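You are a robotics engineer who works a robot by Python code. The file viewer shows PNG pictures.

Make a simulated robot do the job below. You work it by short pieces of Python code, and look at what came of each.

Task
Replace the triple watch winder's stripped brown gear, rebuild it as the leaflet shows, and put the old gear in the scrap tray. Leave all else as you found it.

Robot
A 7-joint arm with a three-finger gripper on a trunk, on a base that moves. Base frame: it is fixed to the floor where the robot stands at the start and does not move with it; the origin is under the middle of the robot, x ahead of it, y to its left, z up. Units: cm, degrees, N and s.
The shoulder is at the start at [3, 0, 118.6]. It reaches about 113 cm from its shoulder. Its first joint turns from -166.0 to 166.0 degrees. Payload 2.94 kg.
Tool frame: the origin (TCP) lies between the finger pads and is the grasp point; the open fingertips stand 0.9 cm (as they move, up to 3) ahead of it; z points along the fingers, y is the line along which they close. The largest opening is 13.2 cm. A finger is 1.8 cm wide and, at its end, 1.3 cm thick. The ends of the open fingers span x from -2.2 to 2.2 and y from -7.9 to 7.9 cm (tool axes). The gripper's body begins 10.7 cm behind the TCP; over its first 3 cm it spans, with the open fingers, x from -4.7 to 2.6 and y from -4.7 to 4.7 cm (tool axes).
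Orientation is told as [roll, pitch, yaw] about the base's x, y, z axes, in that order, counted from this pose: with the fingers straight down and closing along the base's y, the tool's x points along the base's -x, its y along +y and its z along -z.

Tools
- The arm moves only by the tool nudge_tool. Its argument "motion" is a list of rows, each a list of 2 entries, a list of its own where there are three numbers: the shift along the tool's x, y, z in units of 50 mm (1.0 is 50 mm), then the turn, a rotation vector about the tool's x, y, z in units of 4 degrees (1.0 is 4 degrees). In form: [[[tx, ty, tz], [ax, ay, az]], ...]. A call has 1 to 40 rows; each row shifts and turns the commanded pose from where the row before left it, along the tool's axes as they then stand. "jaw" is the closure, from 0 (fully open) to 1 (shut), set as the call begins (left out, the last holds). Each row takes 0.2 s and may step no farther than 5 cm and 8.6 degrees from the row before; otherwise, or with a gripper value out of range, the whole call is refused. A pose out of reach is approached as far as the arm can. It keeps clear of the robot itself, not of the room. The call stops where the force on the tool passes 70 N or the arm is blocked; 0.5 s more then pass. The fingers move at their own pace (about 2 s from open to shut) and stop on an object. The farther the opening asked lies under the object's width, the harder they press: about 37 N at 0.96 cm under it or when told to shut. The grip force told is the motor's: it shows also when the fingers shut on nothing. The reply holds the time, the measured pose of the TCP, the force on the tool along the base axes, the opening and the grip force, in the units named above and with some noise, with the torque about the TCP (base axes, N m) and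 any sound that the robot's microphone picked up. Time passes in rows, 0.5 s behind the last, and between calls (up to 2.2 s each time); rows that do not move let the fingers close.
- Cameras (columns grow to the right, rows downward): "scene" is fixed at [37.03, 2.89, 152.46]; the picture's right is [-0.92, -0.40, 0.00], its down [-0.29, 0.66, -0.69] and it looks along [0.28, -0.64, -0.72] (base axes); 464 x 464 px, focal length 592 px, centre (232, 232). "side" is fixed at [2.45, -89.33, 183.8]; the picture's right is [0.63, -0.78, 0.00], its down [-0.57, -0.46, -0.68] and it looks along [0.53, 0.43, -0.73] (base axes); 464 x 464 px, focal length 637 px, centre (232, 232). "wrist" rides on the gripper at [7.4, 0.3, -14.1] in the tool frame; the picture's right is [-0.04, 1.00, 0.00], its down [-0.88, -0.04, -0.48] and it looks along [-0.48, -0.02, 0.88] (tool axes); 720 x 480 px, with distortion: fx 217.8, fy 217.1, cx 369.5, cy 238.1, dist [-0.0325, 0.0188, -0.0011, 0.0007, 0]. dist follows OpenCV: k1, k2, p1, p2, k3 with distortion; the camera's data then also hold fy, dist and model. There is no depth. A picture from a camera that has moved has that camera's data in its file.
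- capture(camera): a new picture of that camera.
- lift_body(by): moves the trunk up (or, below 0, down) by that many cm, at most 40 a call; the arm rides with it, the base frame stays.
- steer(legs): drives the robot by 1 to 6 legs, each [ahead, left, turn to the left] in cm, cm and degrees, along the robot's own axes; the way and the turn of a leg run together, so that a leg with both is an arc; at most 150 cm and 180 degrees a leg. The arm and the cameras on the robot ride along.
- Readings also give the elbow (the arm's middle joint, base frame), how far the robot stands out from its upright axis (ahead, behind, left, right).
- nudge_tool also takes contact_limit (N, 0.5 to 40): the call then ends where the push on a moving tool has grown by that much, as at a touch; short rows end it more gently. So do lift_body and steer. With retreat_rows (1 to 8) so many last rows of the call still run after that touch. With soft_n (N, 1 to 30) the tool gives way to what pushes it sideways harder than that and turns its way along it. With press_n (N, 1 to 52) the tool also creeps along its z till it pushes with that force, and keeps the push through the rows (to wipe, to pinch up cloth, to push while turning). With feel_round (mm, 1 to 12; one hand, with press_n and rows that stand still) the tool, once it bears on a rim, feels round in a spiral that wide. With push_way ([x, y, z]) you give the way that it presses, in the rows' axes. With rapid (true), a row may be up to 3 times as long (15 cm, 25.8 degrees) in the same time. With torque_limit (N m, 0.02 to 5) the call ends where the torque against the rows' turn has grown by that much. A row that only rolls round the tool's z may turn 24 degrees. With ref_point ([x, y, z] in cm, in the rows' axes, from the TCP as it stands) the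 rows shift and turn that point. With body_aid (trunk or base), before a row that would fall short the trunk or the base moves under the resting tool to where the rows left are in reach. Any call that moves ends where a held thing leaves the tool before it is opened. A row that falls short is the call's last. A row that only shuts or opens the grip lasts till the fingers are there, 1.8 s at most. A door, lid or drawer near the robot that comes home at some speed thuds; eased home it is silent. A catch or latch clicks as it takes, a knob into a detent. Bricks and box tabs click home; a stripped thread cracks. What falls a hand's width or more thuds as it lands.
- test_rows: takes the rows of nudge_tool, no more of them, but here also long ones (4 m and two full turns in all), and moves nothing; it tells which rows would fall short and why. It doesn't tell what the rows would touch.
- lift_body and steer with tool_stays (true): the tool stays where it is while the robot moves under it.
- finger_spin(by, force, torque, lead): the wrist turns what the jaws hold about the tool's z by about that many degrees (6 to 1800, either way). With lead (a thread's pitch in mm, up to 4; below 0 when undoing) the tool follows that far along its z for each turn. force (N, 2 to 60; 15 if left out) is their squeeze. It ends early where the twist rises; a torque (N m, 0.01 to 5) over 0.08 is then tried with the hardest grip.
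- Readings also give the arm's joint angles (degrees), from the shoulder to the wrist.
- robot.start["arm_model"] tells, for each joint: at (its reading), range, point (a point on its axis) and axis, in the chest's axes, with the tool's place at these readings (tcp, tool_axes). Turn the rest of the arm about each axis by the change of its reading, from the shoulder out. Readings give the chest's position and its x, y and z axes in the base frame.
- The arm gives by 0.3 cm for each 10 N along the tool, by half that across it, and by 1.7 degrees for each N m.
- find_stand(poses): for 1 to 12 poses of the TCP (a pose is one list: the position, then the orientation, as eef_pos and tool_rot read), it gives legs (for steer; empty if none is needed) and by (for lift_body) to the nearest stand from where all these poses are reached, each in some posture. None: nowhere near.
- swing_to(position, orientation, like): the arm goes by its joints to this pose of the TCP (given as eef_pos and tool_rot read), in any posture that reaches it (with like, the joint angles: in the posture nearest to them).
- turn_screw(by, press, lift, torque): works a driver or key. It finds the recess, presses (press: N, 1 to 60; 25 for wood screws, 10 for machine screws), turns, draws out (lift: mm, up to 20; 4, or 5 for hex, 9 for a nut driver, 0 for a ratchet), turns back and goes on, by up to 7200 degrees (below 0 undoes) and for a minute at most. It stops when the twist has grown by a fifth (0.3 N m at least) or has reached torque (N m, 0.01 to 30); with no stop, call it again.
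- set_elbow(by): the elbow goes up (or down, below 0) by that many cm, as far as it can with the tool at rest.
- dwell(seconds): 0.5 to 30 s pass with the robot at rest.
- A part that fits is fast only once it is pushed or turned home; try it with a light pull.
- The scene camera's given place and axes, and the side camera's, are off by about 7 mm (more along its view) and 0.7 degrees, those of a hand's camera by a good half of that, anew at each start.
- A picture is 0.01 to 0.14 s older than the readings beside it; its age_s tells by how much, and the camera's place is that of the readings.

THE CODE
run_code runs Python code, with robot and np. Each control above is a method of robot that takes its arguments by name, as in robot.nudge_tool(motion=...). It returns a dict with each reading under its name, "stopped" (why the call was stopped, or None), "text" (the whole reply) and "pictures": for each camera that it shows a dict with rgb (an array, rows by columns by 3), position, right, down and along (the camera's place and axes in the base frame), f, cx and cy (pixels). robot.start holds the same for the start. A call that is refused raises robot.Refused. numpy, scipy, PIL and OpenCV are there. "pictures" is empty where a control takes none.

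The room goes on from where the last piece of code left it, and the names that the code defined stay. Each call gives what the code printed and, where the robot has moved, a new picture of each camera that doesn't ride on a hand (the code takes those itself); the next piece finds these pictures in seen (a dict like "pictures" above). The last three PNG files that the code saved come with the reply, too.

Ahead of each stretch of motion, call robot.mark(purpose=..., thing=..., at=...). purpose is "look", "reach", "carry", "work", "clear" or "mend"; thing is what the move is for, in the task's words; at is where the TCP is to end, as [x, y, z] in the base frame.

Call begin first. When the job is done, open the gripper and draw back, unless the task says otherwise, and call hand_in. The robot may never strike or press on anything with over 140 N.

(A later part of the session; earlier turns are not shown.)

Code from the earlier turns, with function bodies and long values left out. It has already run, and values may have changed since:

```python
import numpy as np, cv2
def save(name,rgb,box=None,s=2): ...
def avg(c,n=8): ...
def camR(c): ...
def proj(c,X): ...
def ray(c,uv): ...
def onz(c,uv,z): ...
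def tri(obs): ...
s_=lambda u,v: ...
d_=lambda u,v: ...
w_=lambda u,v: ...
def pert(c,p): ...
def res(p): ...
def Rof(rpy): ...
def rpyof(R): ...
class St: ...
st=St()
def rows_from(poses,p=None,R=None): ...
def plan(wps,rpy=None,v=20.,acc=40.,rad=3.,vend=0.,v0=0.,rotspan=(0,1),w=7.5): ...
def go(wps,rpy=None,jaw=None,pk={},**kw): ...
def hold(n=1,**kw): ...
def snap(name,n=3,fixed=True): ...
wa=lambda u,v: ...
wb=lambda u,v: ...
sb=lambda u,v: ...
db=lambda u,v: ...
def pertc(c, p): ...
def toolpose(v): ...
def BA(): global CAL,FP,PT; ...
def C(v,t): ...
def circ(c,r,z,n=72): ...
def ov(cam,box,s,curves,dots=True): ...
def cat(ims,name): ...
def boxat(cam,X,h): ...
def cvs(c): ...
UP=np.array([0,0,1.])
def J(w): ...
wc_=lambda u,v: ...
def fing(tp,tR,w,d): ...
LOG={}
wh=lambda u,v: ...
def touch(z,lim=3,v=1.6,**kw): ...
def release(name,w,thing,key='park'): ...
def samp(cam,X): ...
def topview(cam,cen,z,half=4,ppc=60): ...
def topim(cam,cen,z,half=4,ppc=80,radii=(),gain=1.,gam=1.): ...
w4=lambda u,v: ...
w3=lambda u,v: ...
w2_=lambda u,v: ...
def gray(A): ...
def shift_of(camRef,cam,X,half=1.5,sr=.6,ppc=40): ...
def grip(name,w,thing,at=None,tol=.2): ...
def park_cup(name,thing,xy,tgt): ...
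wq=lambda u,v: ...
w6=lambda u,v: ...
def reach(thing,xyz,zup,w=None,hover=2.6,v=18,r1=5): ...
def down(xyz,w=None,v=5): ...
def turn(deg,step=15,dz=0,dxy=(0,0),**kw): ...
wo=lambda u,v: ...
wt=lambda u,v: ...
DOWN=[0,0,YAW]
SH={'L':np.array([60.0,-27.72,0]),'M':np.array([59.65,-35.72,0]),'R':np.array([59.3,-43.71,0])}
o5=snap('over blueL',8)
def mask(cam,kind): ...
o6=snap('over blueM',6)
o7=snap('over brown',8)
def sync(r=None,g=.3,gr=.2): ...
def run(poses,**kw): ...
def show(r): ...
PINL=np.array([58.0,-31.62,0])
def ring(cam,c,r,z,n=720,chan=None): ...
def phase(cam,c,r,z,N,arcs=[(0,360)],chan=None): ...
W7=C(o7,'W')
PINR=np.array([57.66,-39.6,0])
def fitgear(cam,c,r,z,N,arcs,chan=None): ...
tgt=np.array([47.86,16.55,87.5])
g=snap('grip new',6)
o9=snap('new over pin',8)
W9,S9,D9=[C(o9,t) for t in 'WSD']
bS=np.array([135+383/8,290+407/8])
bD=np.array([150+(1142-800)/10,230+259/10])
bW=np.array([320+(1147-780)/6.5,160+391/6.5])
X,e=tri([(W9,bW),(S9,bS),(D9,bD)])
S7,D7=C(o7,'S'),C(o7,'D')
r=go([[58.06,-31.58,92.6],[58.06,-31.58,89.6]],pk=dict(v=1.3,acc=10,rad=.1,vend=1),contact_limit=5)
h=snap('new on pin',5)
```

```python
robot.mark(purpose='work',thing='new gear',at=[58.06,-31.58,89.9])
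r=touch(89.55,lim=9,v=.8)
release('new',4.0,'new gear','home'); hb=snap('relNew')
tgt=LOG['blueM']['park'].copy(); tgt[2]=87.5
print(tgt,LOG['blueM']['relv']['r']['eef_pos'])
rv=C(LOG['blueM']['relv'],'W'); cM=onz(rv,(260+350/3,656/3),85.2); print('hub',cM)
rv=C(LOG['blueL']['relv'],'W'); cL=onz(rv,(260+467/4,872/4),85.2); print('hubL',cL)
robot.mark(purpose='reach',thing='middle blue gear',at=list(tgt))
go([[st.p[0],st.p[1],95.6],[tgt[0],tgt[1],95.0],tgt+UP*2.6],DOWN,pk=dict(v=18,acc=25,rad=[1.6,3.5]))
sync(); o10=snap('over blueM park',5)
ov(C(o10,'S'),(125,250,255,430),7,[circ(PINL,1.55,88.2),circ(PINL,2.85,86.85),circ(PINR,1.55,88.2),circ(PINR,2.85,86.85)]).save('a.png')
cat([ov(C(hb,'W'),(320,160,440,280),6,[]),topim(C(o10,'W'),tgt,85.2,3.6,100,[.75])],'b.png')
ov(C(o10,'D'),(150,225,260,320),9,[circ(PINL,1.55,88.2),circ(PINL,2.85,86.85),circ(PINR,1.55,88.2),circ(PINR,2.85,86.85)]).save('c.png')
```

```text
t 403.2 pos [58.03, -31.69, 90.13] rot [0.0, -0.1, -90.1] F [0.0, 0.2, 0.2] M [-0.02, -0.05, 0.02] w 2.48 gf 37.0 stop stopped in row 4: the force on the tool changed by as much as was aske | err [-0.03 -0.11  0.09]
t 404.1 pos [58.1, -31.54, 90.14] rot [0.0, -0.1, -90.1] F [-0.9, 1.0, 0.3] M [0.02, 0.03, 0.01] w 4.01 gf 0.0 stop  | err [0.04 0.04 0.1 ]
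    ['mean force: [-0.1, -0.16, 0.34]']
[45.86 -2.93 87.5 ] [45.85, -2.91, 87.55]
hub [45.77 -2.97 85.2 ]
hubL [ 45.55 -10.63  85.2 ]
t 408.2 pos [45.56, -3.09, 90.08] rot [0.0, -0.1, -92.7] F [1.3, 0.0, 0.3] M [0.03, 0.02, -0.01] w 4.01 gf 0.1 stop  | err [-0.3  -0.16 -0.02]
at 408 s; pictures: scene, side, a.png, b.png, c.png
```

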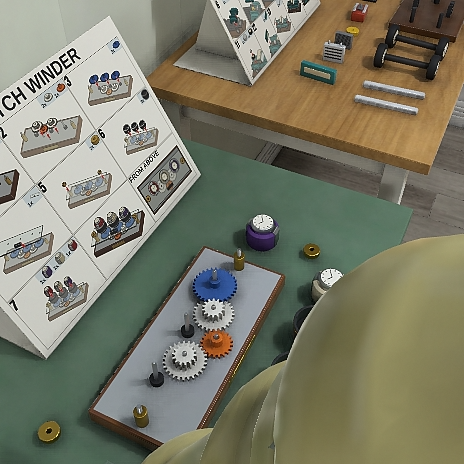

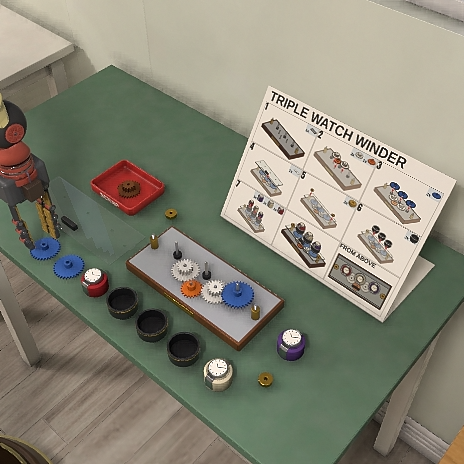

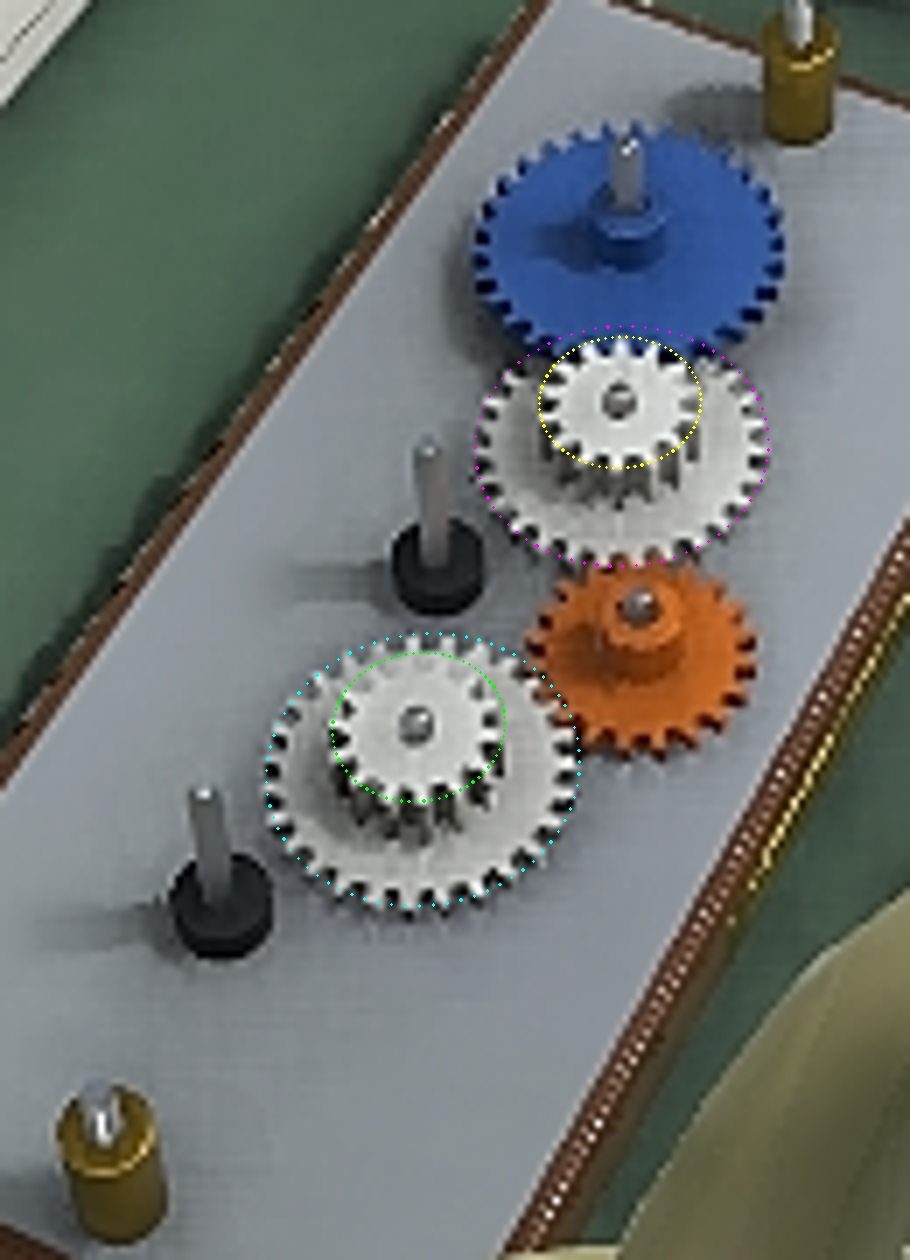

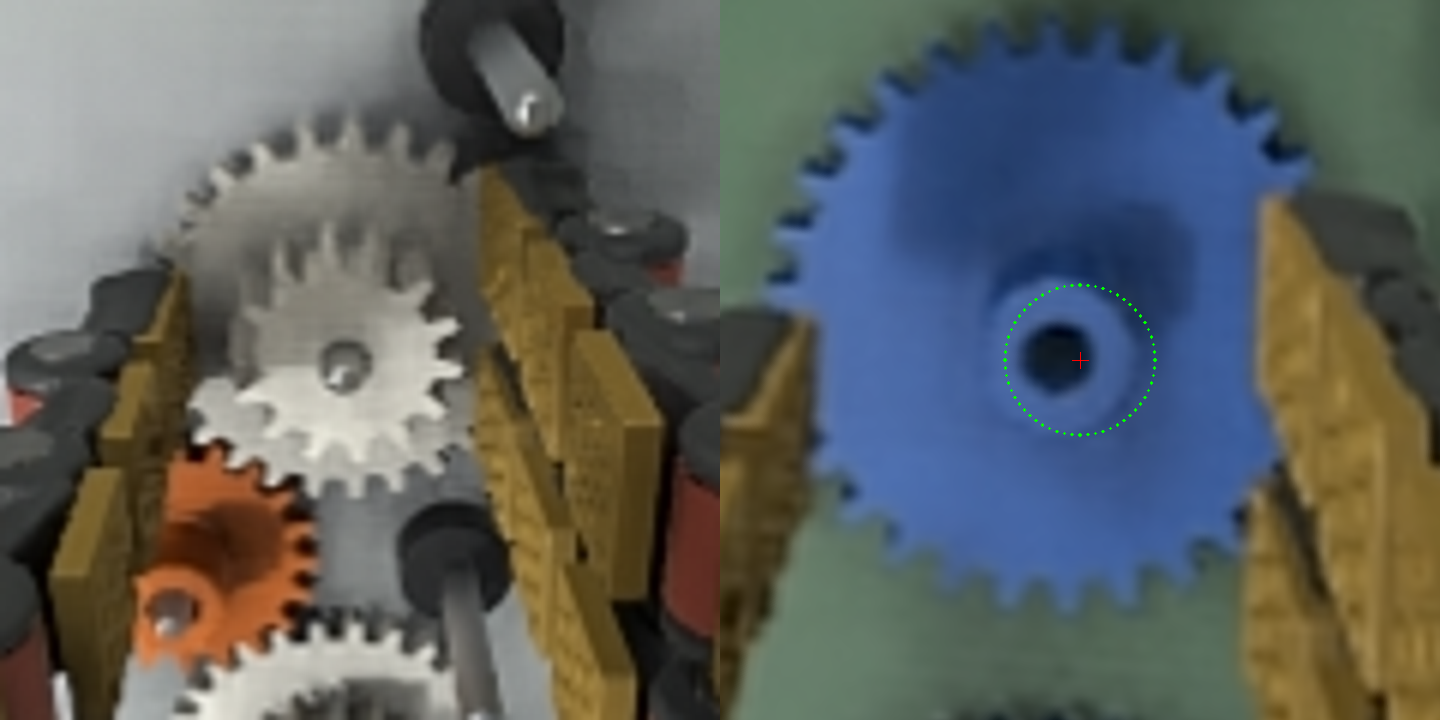

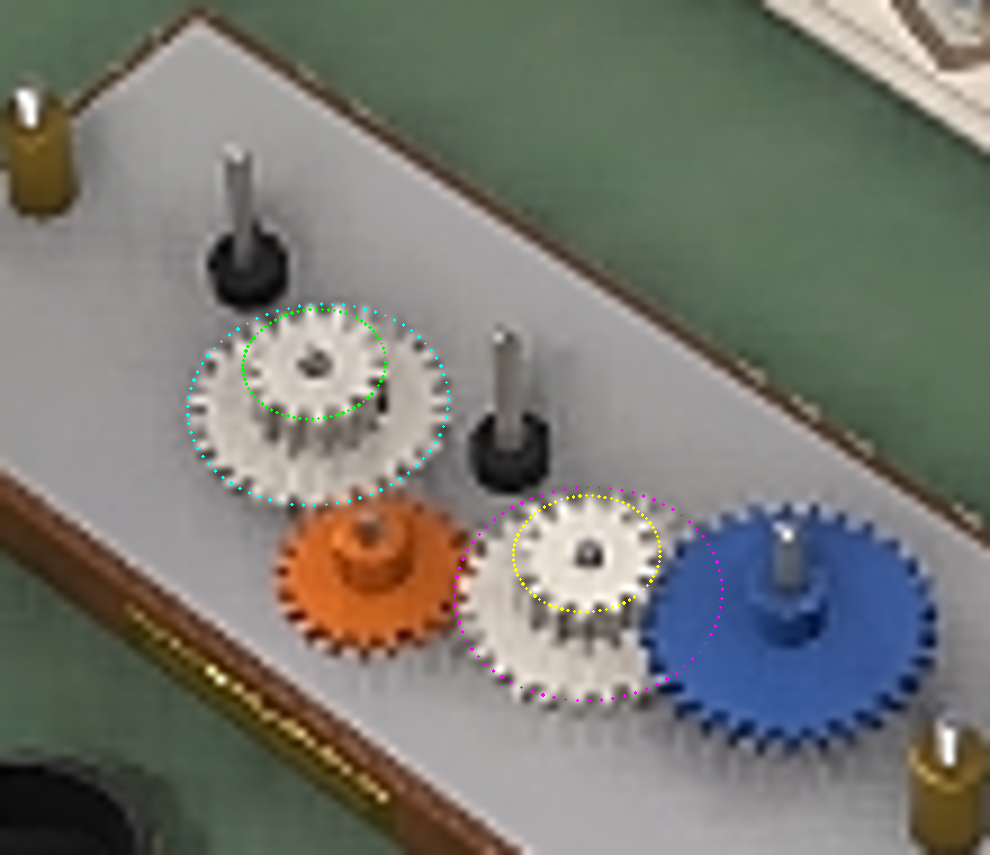

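```python
tgt=np.array([45.68,-2.94,87.45])
go([tgt],DOWN,jaw=J(2.9),pk=dict(v=2.5,acc=6),contact_limit=4)
r=grip('blueM',0.3,'middle blue gear'); assert 1.2<r['grip_width']<1.7
tgt=np.array([59.68,-35.67,91.0])
robot.mark(purpose='carry',thing='middle blue gear',at=list(tgt))
go([[st.p[0],st.p[1],97.2],[tgt[0],tgt[1],97.2],[tgt[0],tgt[1],95.3]],DOWN,pk=dict(v=18,acc=22,rad=[5,1.2]))
sync(); o11=snap('blueM over shaft',8); g=LOG['blueM']['gv2']
cat([ov(C(LOG['blueM']['liftv'],'W'),(330,170,430,270),7,[]),ov(C(o11,'W'),(330,170,430,270),7,[])],'a.png')
zt_=st.last['eef_pos'][2]-2.3
cat([topim(C(o11,t),SH['M'],zt_,1.7,150,[.33,.75]) for t in 'WSD'],'b.png')
cat([topim(C(o6,t),SH['M'],88.72,1.7,150,[.33,.75]) for t in 'WSD'],'c.png')
```

```text
t 410.0 pos [45.57, -2.98, 87.41] rot [-0.1, -0.1, -92.7] F [0.3, 0.5, 0.0] M [0.01, -0.04, 0.01] w 2.92 gf 0.1 stop  | err [-0.11 -0.04 -0.04]
t 411.2 pos [45.61, -3.03, 87.38] rot [-0.2, -0.2, -92.7] F [0.2, -0.1, -0.2] M [0.03, -0.04, 0.02] w 1.44 gf 35.0 stop  | err [-0.07 -0.09 -0.07]
    ['mean force: [0.22, -0.19, 0.3]']
t 415.7 pos [59.72, -35.65, 95.46] rot [0.0, 0.0, -92.6] F [-0.1, -0.2, -1.3] M [-0.01, 0.02, 0.0] w 1.44 gf 34.5 stop  | err [0.04 0.02 0.16]
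at 416 s; pictures: scene, side, a.png, b.png, c.png
```

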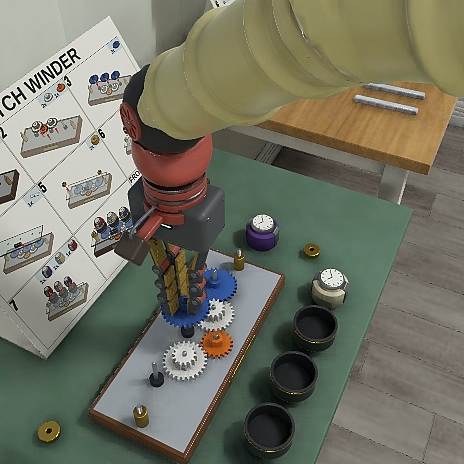

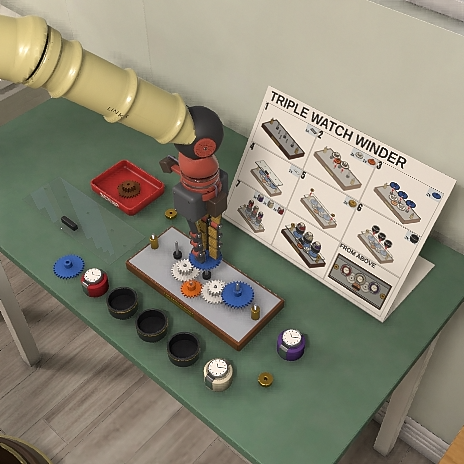

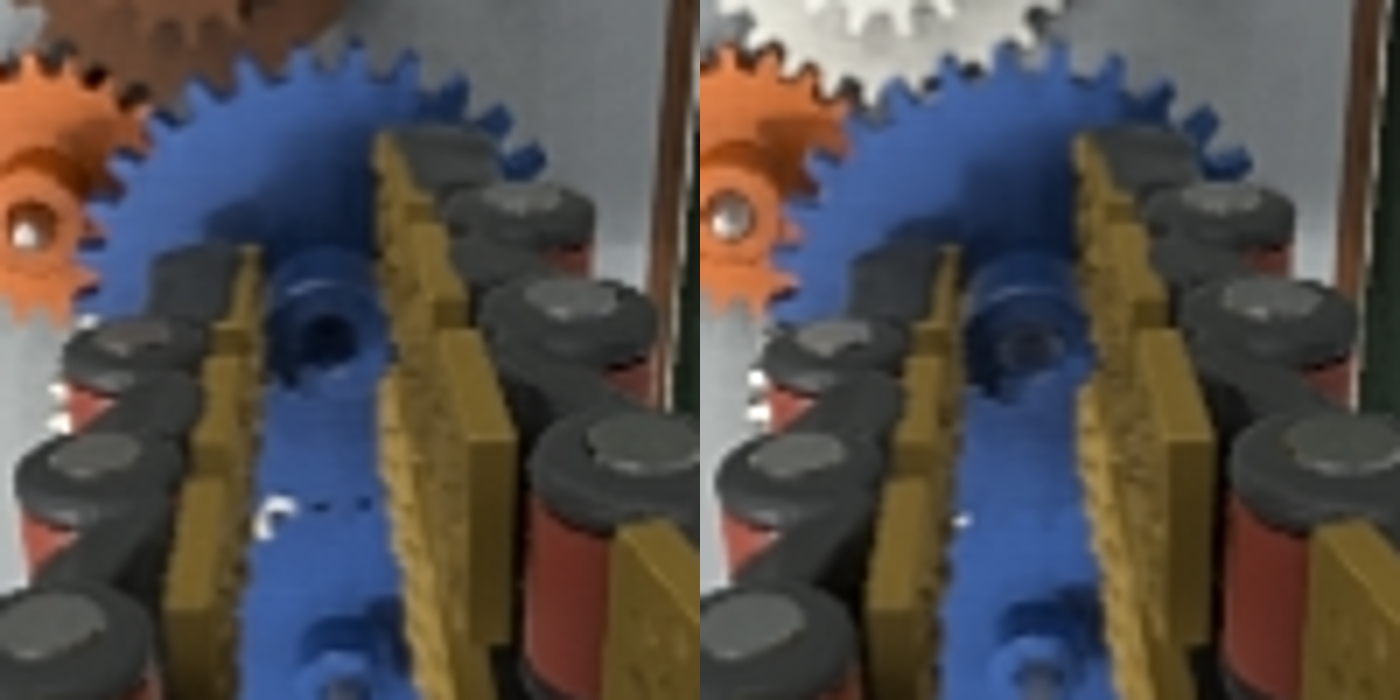

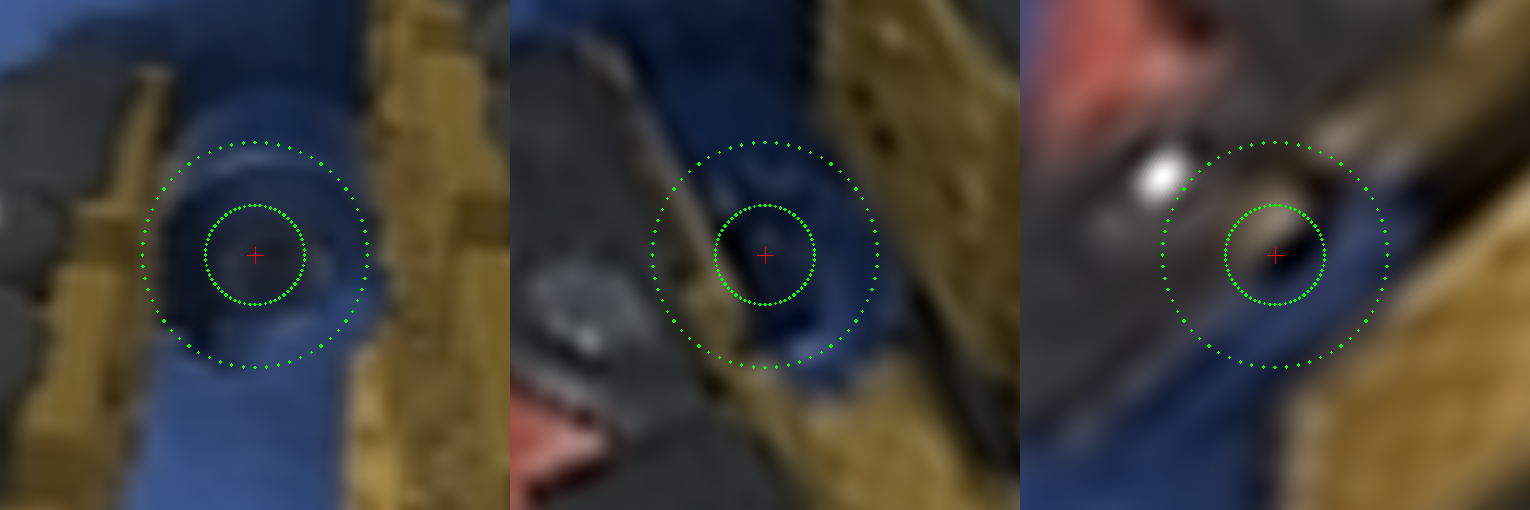

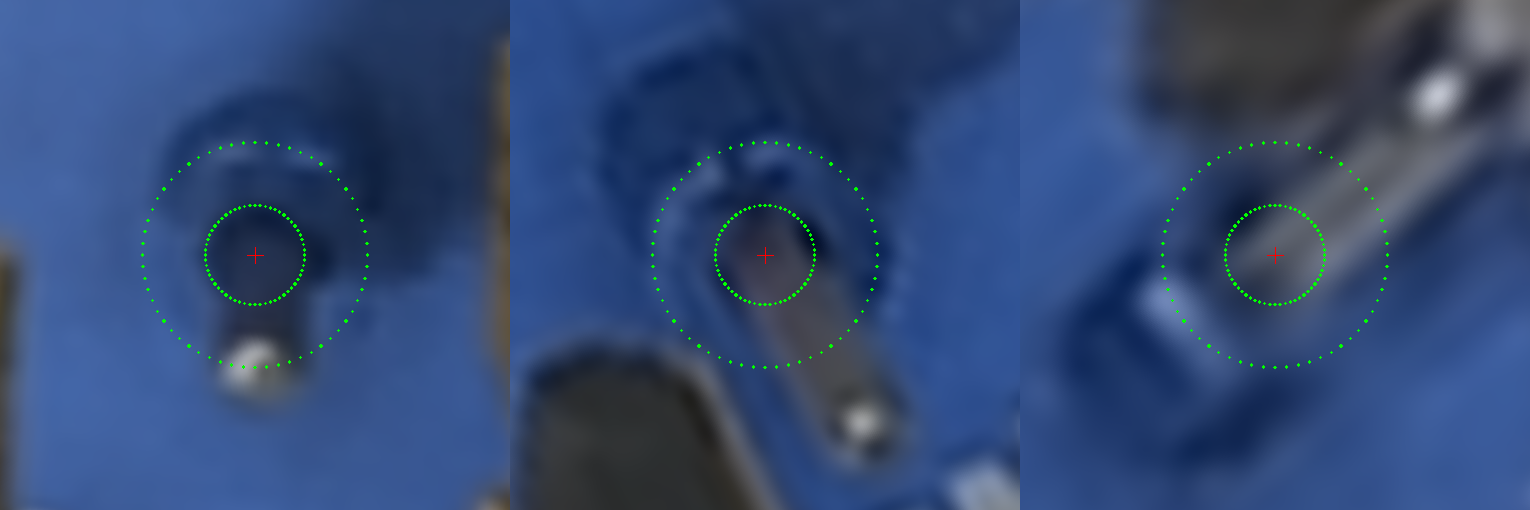

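```python
r=go([[59.64,-35.66,94.9],[59.64,-35.66,90.4]],pk=dict(v=1.6,acc=10,rad=.1,vend=1),contact_limit=6)
h=snap('blueM on',5)
cat([ov(C(h,'W'),(320,160,440,280),6.5,[]),ov(C(h,'S'),(140,280,240,380),8,[])],'a.png')
```

```text
t 419.8 pos [59.7, -35.78, 90.72] rot [0.0, 0.0, -92.6] F [-0.2, 0.4, -0.7] M [-0.02, 0.0, 0.01] w 1.44 gf 34.7 stop stopped in row 16: the force on the tool changed by as much as was ask | err [ 0.06 -0.12 -0.01]
at 420 s; pictures: scene, side, a.png
```

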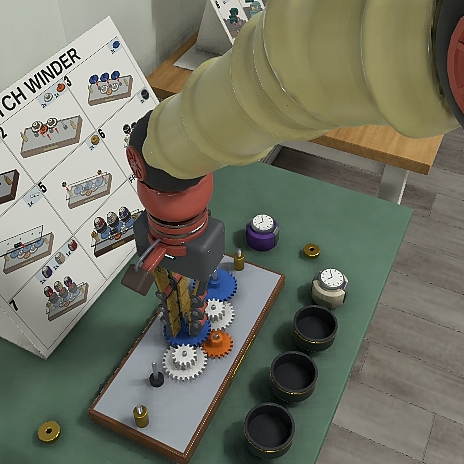

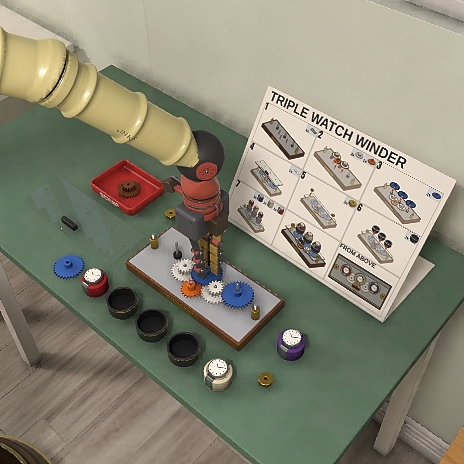

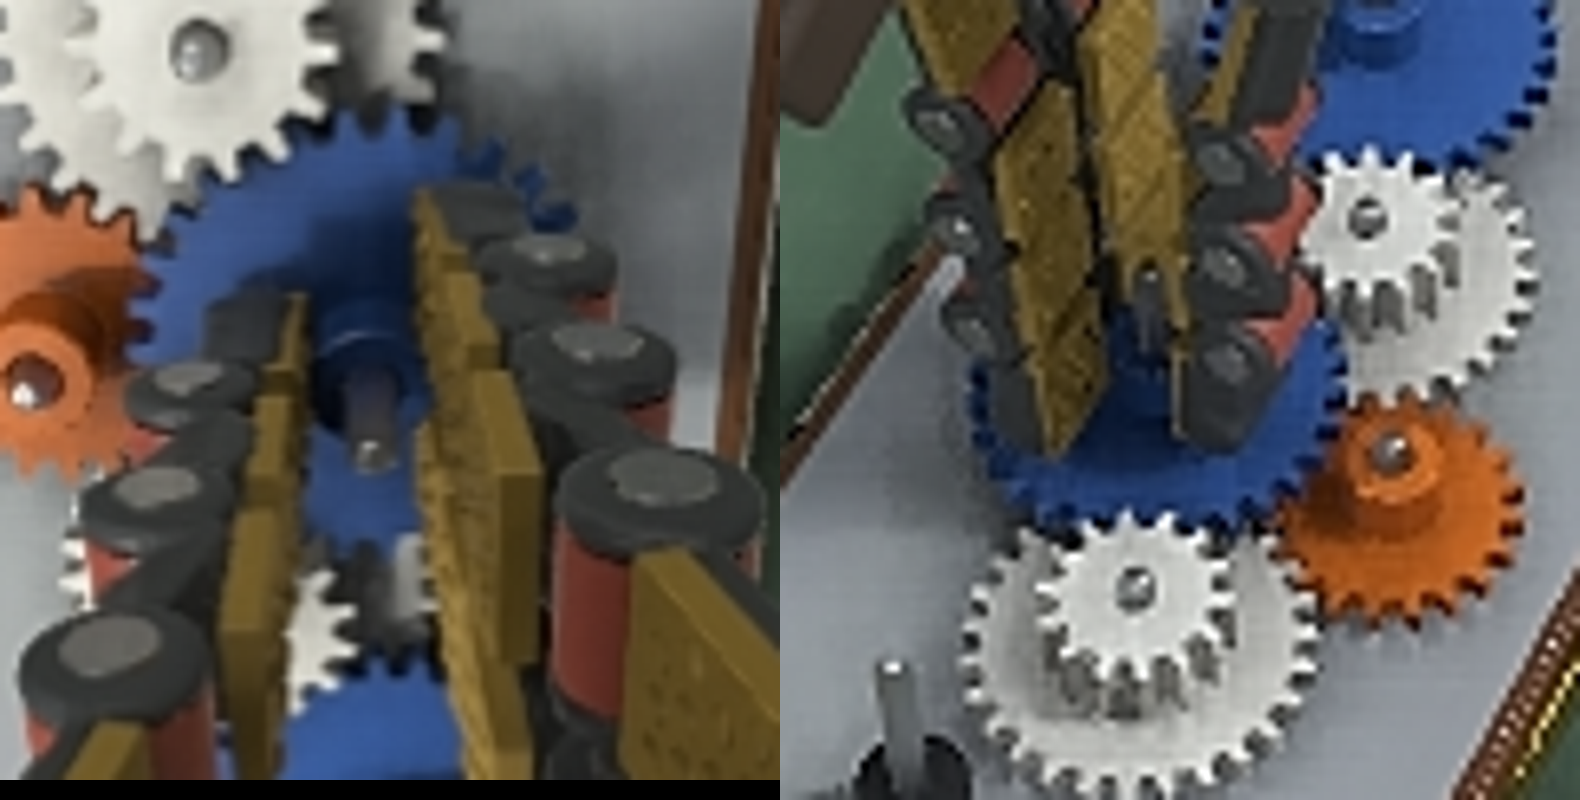

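```python
release('blueM',2.8,'middle blue gear','home')
tgt=np.array([45.55,-10.67,87.5])
robot.mark(purpose='reach',thing='left blue gear',at=list(tgt))
go([[st.p[0],st.p[1],95.8],[tgt[0],tgt[1],95.2],tgt+UP*2.0],DOWN,pk=dict(v=18,acc=25,rad=[1.4,3.5],vend=1))
sync(); o12=snap('over blueL park',3)
go([tgt],DOWN,pk=dict(v=2.4,acc=6),contact_limit=4)
r=grip('blueL',0.3,'left blue gear'); assert 1.2<r['grip_width']<1.7
tgt=np.array([59.98,-27.67,91.0])
robot.mark(purpose='carry',thing='left blue gear',at=list(tgt))
go([[st.p[0],st.p[1],97.0],[tgt[0],tgt[1],97.0],[tgt[0],tgt[1],95.3]],DOWN,pk=dict(v=18,acc=22,rad=[4,1.2]))
sync(); o13=snap('blueL over shaft',8)
cat([ov(C(LOG['blueL']['liftv'],'W'),(330,170,430,270),7,[]),ov(C(o13,'W'),(330,170,430,270),7,[])],'a.png')
zt_=st.last['eef_pos'][2]-2.2
cat([topim(C(o13,t),SH['L'],zt_,1.7,150,[.33,.75],gam=.7) for t in 'WSD'],'b.png')
ov(C(o12,'S'),(125,250,255,430),6,[circ(SH['M'],3.15,87.75),circ(SH['R'],3.15,87.75)]).save('c.png')
```

```text
t 420.6 pos [59.71, -35.57, 90.76] rot [0.0, 0.0, -92.6] F [-0.9, 1.2, 5.1] M [0.0, 0.02, -0.03] w 2.81 gf 0.2 stop  | err [0.07 0.09 0.03]
    ['mean force: [-0.12, -0.09, 2.85]']
t 424.5 pos [45.52, -10.85, 89.45] rot [0.0, 0.0, -92.6] F [0.7, 0.1, -0.4] M [-0.01, -0.06, 0.04] w 2.81 gf 0.1 stop  | err [-0.03 -0.18 -0.05]
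t 426.3 pos [45.51, -10.6, 87.51] rot [-0.1, 0.0, -92.6] F [0.1, 0.0, 1.7] M [0.0, 0.01, -0.01] w 2.81 gf 0.1 stop  | err [-0.04  0.07  0.01]
t 427.5 pos [45.52, -10.63, 87.56] rot [-0.1, 0.0, -92.6] F [0.9, 0.8, 0.1] M [0.01, 0.01, 0.02] w 1.43 gf 36.7 stop  | err [-0.03  0.04  0.06]
    ['mean force: [-0.05, 0.0, 0.15]']
t 431.2 pos [60.03, -27.63, 95.41] rot [-0.1, 0.0, -92.6] F [-0.8, 0.5, 0.7] M [0.0, 0.03, 0.0] w 1.43 gf 36.9 stop  | err [0.05 0.04 0.11]
at 431 s; pictures: scene, side, a.png, b.png, c.png
```

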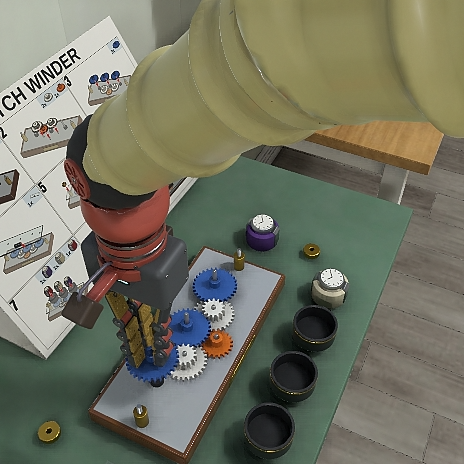

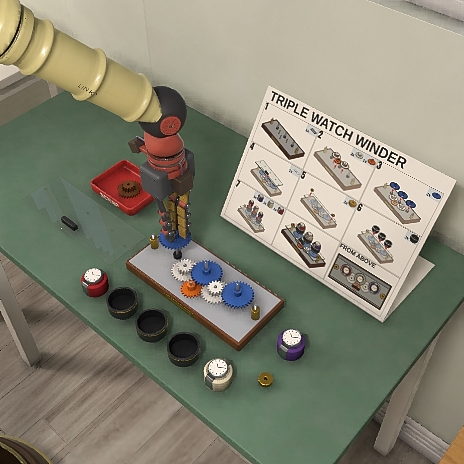

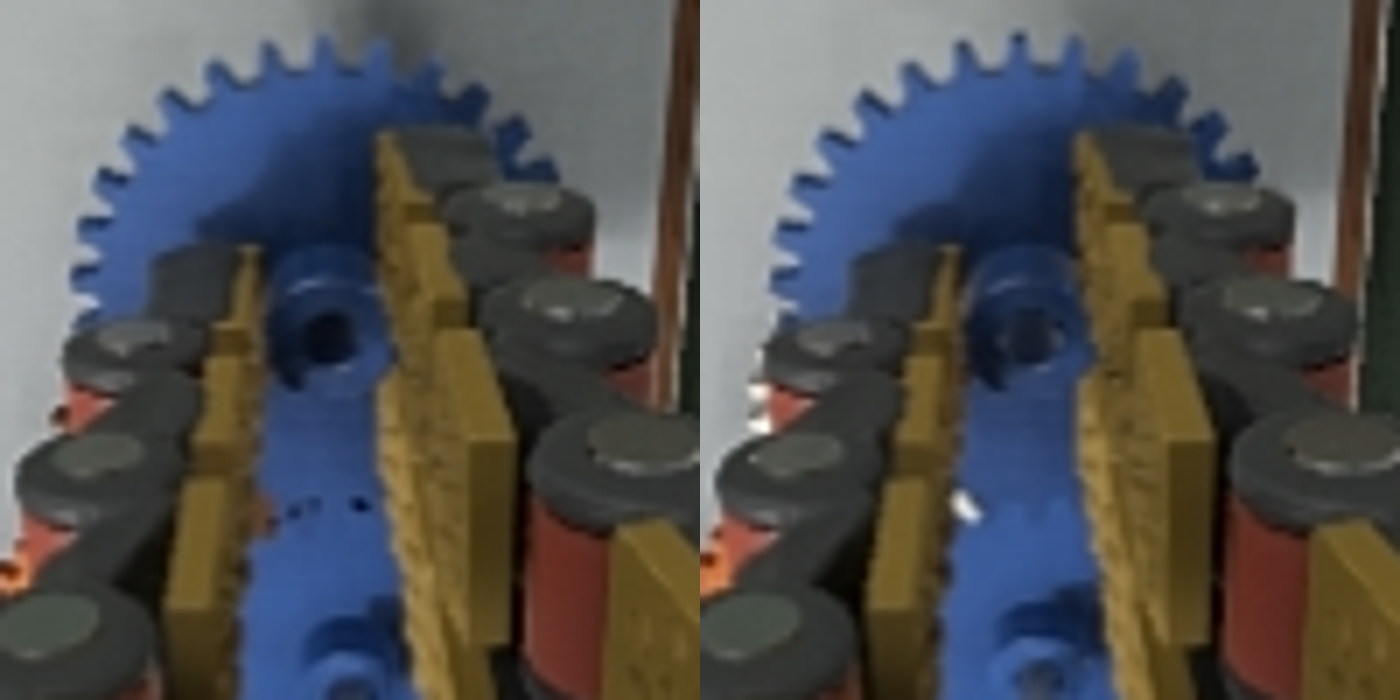

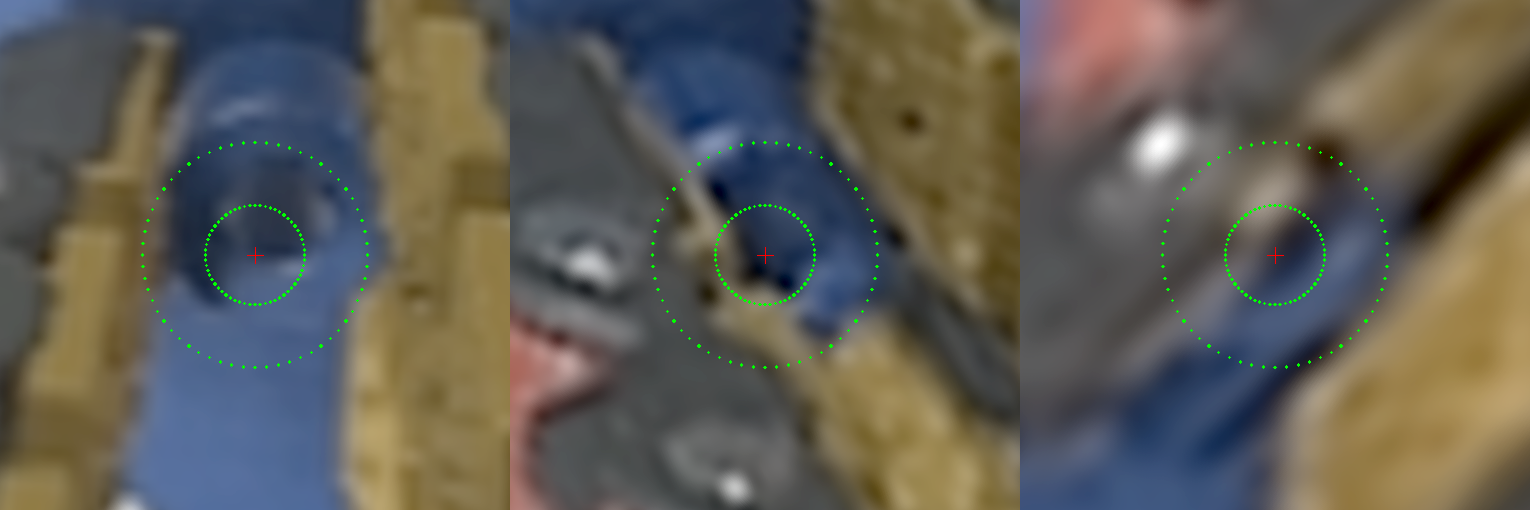

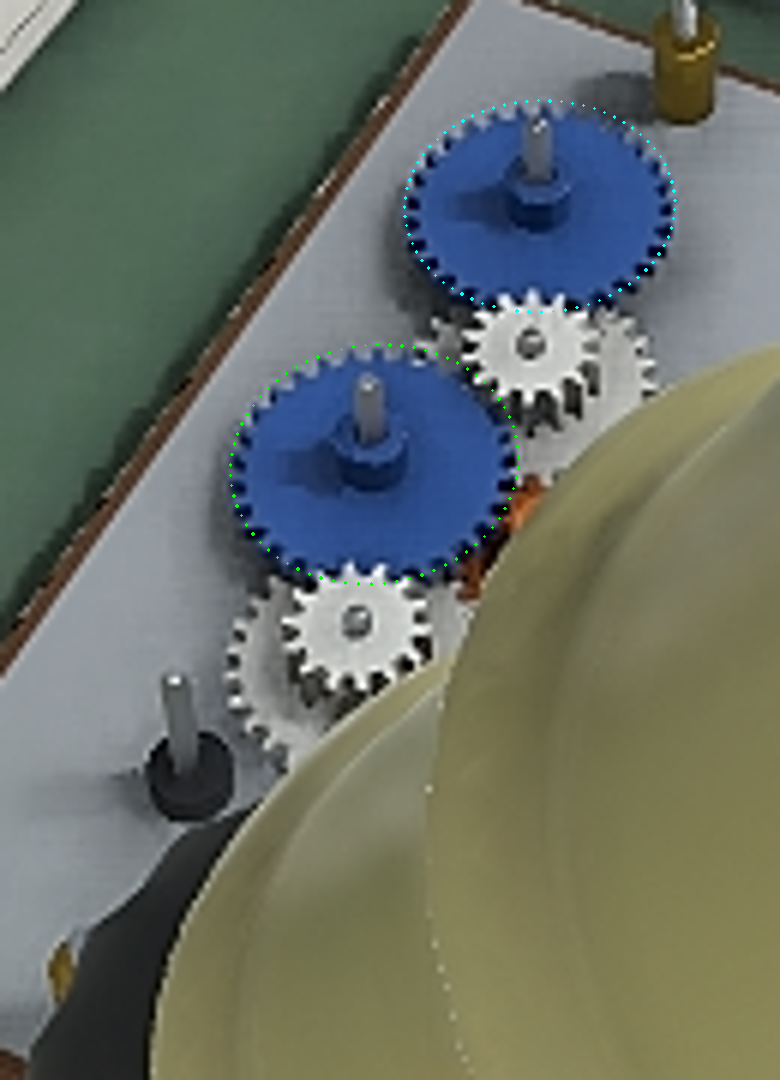

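```python
LM=[np.array([59.07,-22.27,88.8]),PT['plateFL'],PT['plateBL']]
refW=C(LOG['blueL']['gv'],'W')
sh=np.array([shift_of(refW,C(o13,'W'),X,half=1.0)[0] for X in LM]); print(sh)
true=np.array(st.last['eef_pos'])[:2]-sh.mean(0); print('now',true,'seat',LOG['blueL']['seat'],'cmd',st.p)
aim=LOG['blueL']['seat'][:2]+np.array([.03,-.02])
r=go([[aim[0],aim[1],94.9],[aim[0],aim[1],90.5]],pk=dict(v=1.6,acc=10,rad=.1,vend=1),contact_limit=6)
h=snap('blueL on',5)
cat([ov(C(h,'W'),(320,160,440,280),6.5,[]),ov(C(h,'S'),(115,320,215,420),8,[])],'a.png')
```

```text
[[0.19 0.09]
 [0.19 0.11]
 [0.18 0.07]]
now [ 59.84 -27.72] seat [ 59.9  -27.67  91.07] cmd [ 59.99 -27.66  95.33]
t 435.1 pos [59.9, -27.75, 90.82] rot [0.0, 0.0, -92.6] F [2.5, -1.1, 0.4] M [-0.04, -0.09, 0.0] w 1.43 gf 36.7 stop stopped in row 16: the force on the tool changed by as much as was ask | err [-0.03 -0.06  0.  ]
at 435 s; pictures: scene, side, a.png
```

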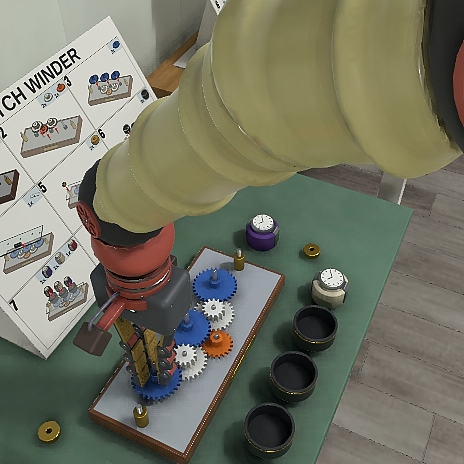

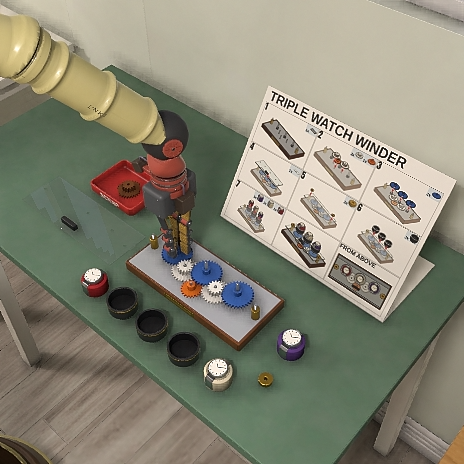

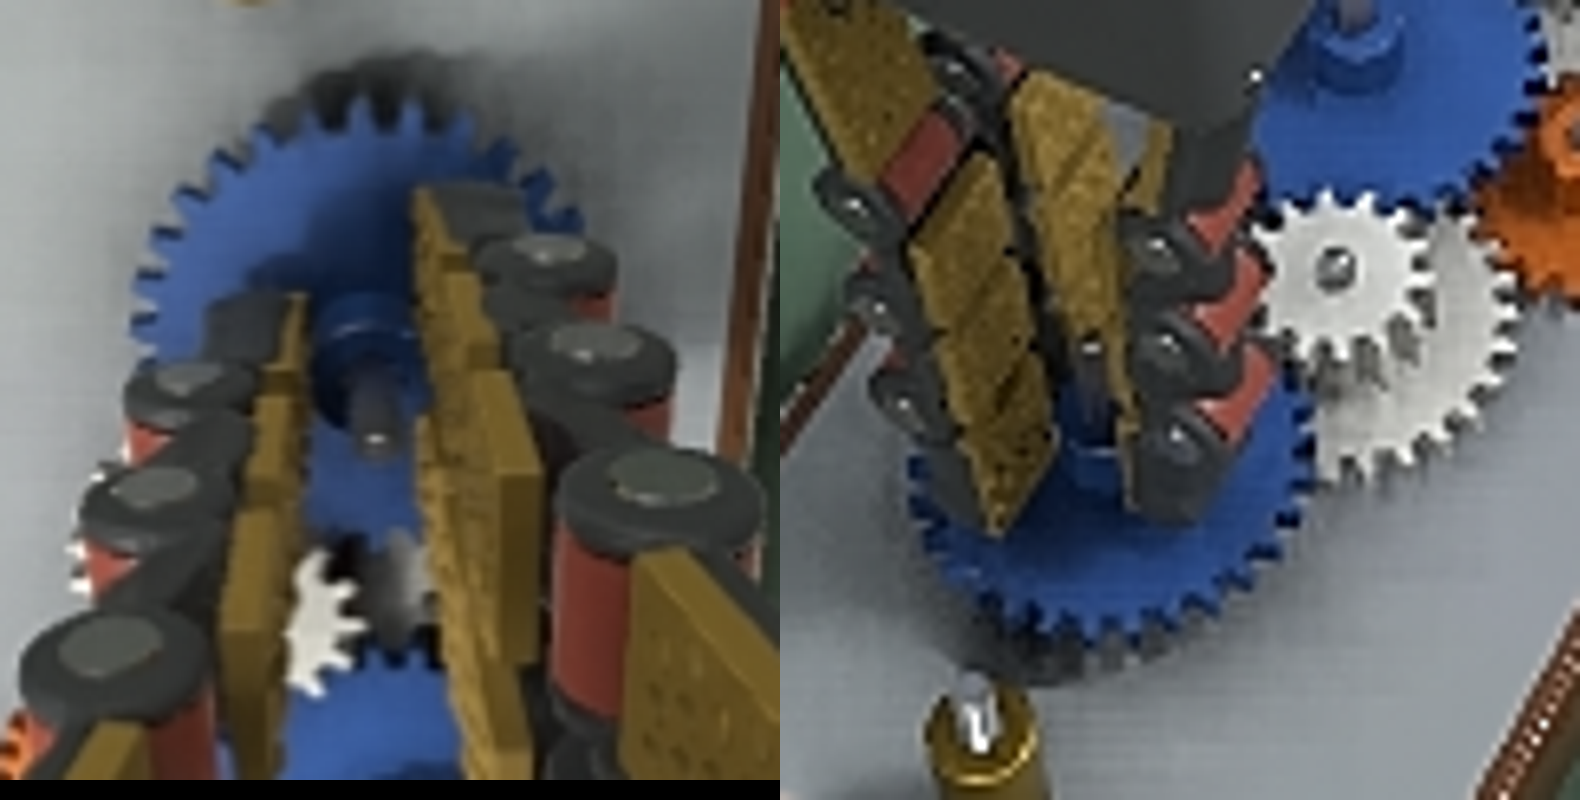

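```python
release('blueL',2.8,'left blue gear','home')
tgt=np.array([53.56,-2.08,87.42])
robot.mark(purpose='reach',thing='glass cover',at=list(tgt))
go([[st.p[0],st.p[1],95.8],[tgt[0],tgt[1],95.2],tgt+UP*2.6],[0,0,-92.55],pk=dict(v=18,acc=25,rad=[1.4,3.5]))
sync(); o14=snap('over glass park',6)
W14=C(o14,'W')
cat([topim(W14,tgt,85.72,3,110),topim(C(LOG['glass']['relv'],'W'),tgt,85.72,3,110)],'a.png')
cv=[circ(SH[k],3.15,87.75) for k in 'LMR']+[circ(PINL,1.55,88.2),circ(PINR,1.55,88.2)]
cat([ov(C(o14,'D'),(150,225,260,320),8,cv),ov(C(o5,'D'),(150,225,260,320),8,cv)],'b.png')
ov(W14,(200,0,720,330),3,[]).save('c.png')
```

```text
t 435.8 pos [59.98, -27.57, 90.96] rot [-0.1, 0.1, -92.6] F [0.1, -0.2, -0.5] M [0.01, 0.02, -0.05] w 2.8 gf 0.1 stop  | err [0.05 0.12 0.14]
    ['mean force: [1.09, -0.57, -0.04]']
t 439.6 pos [53.52, -2.19, 90.06] rot [-0.1, 0.0, -92.6] F [0.1, -0.5, 0.4] M [-0.01, 0.01, 0.0] w 2.8 gf 0.0 stop  | err [-0.04 -0.11  0.04]
at 440 s; pictures: scene, side, a.png, b.png, c.png
```

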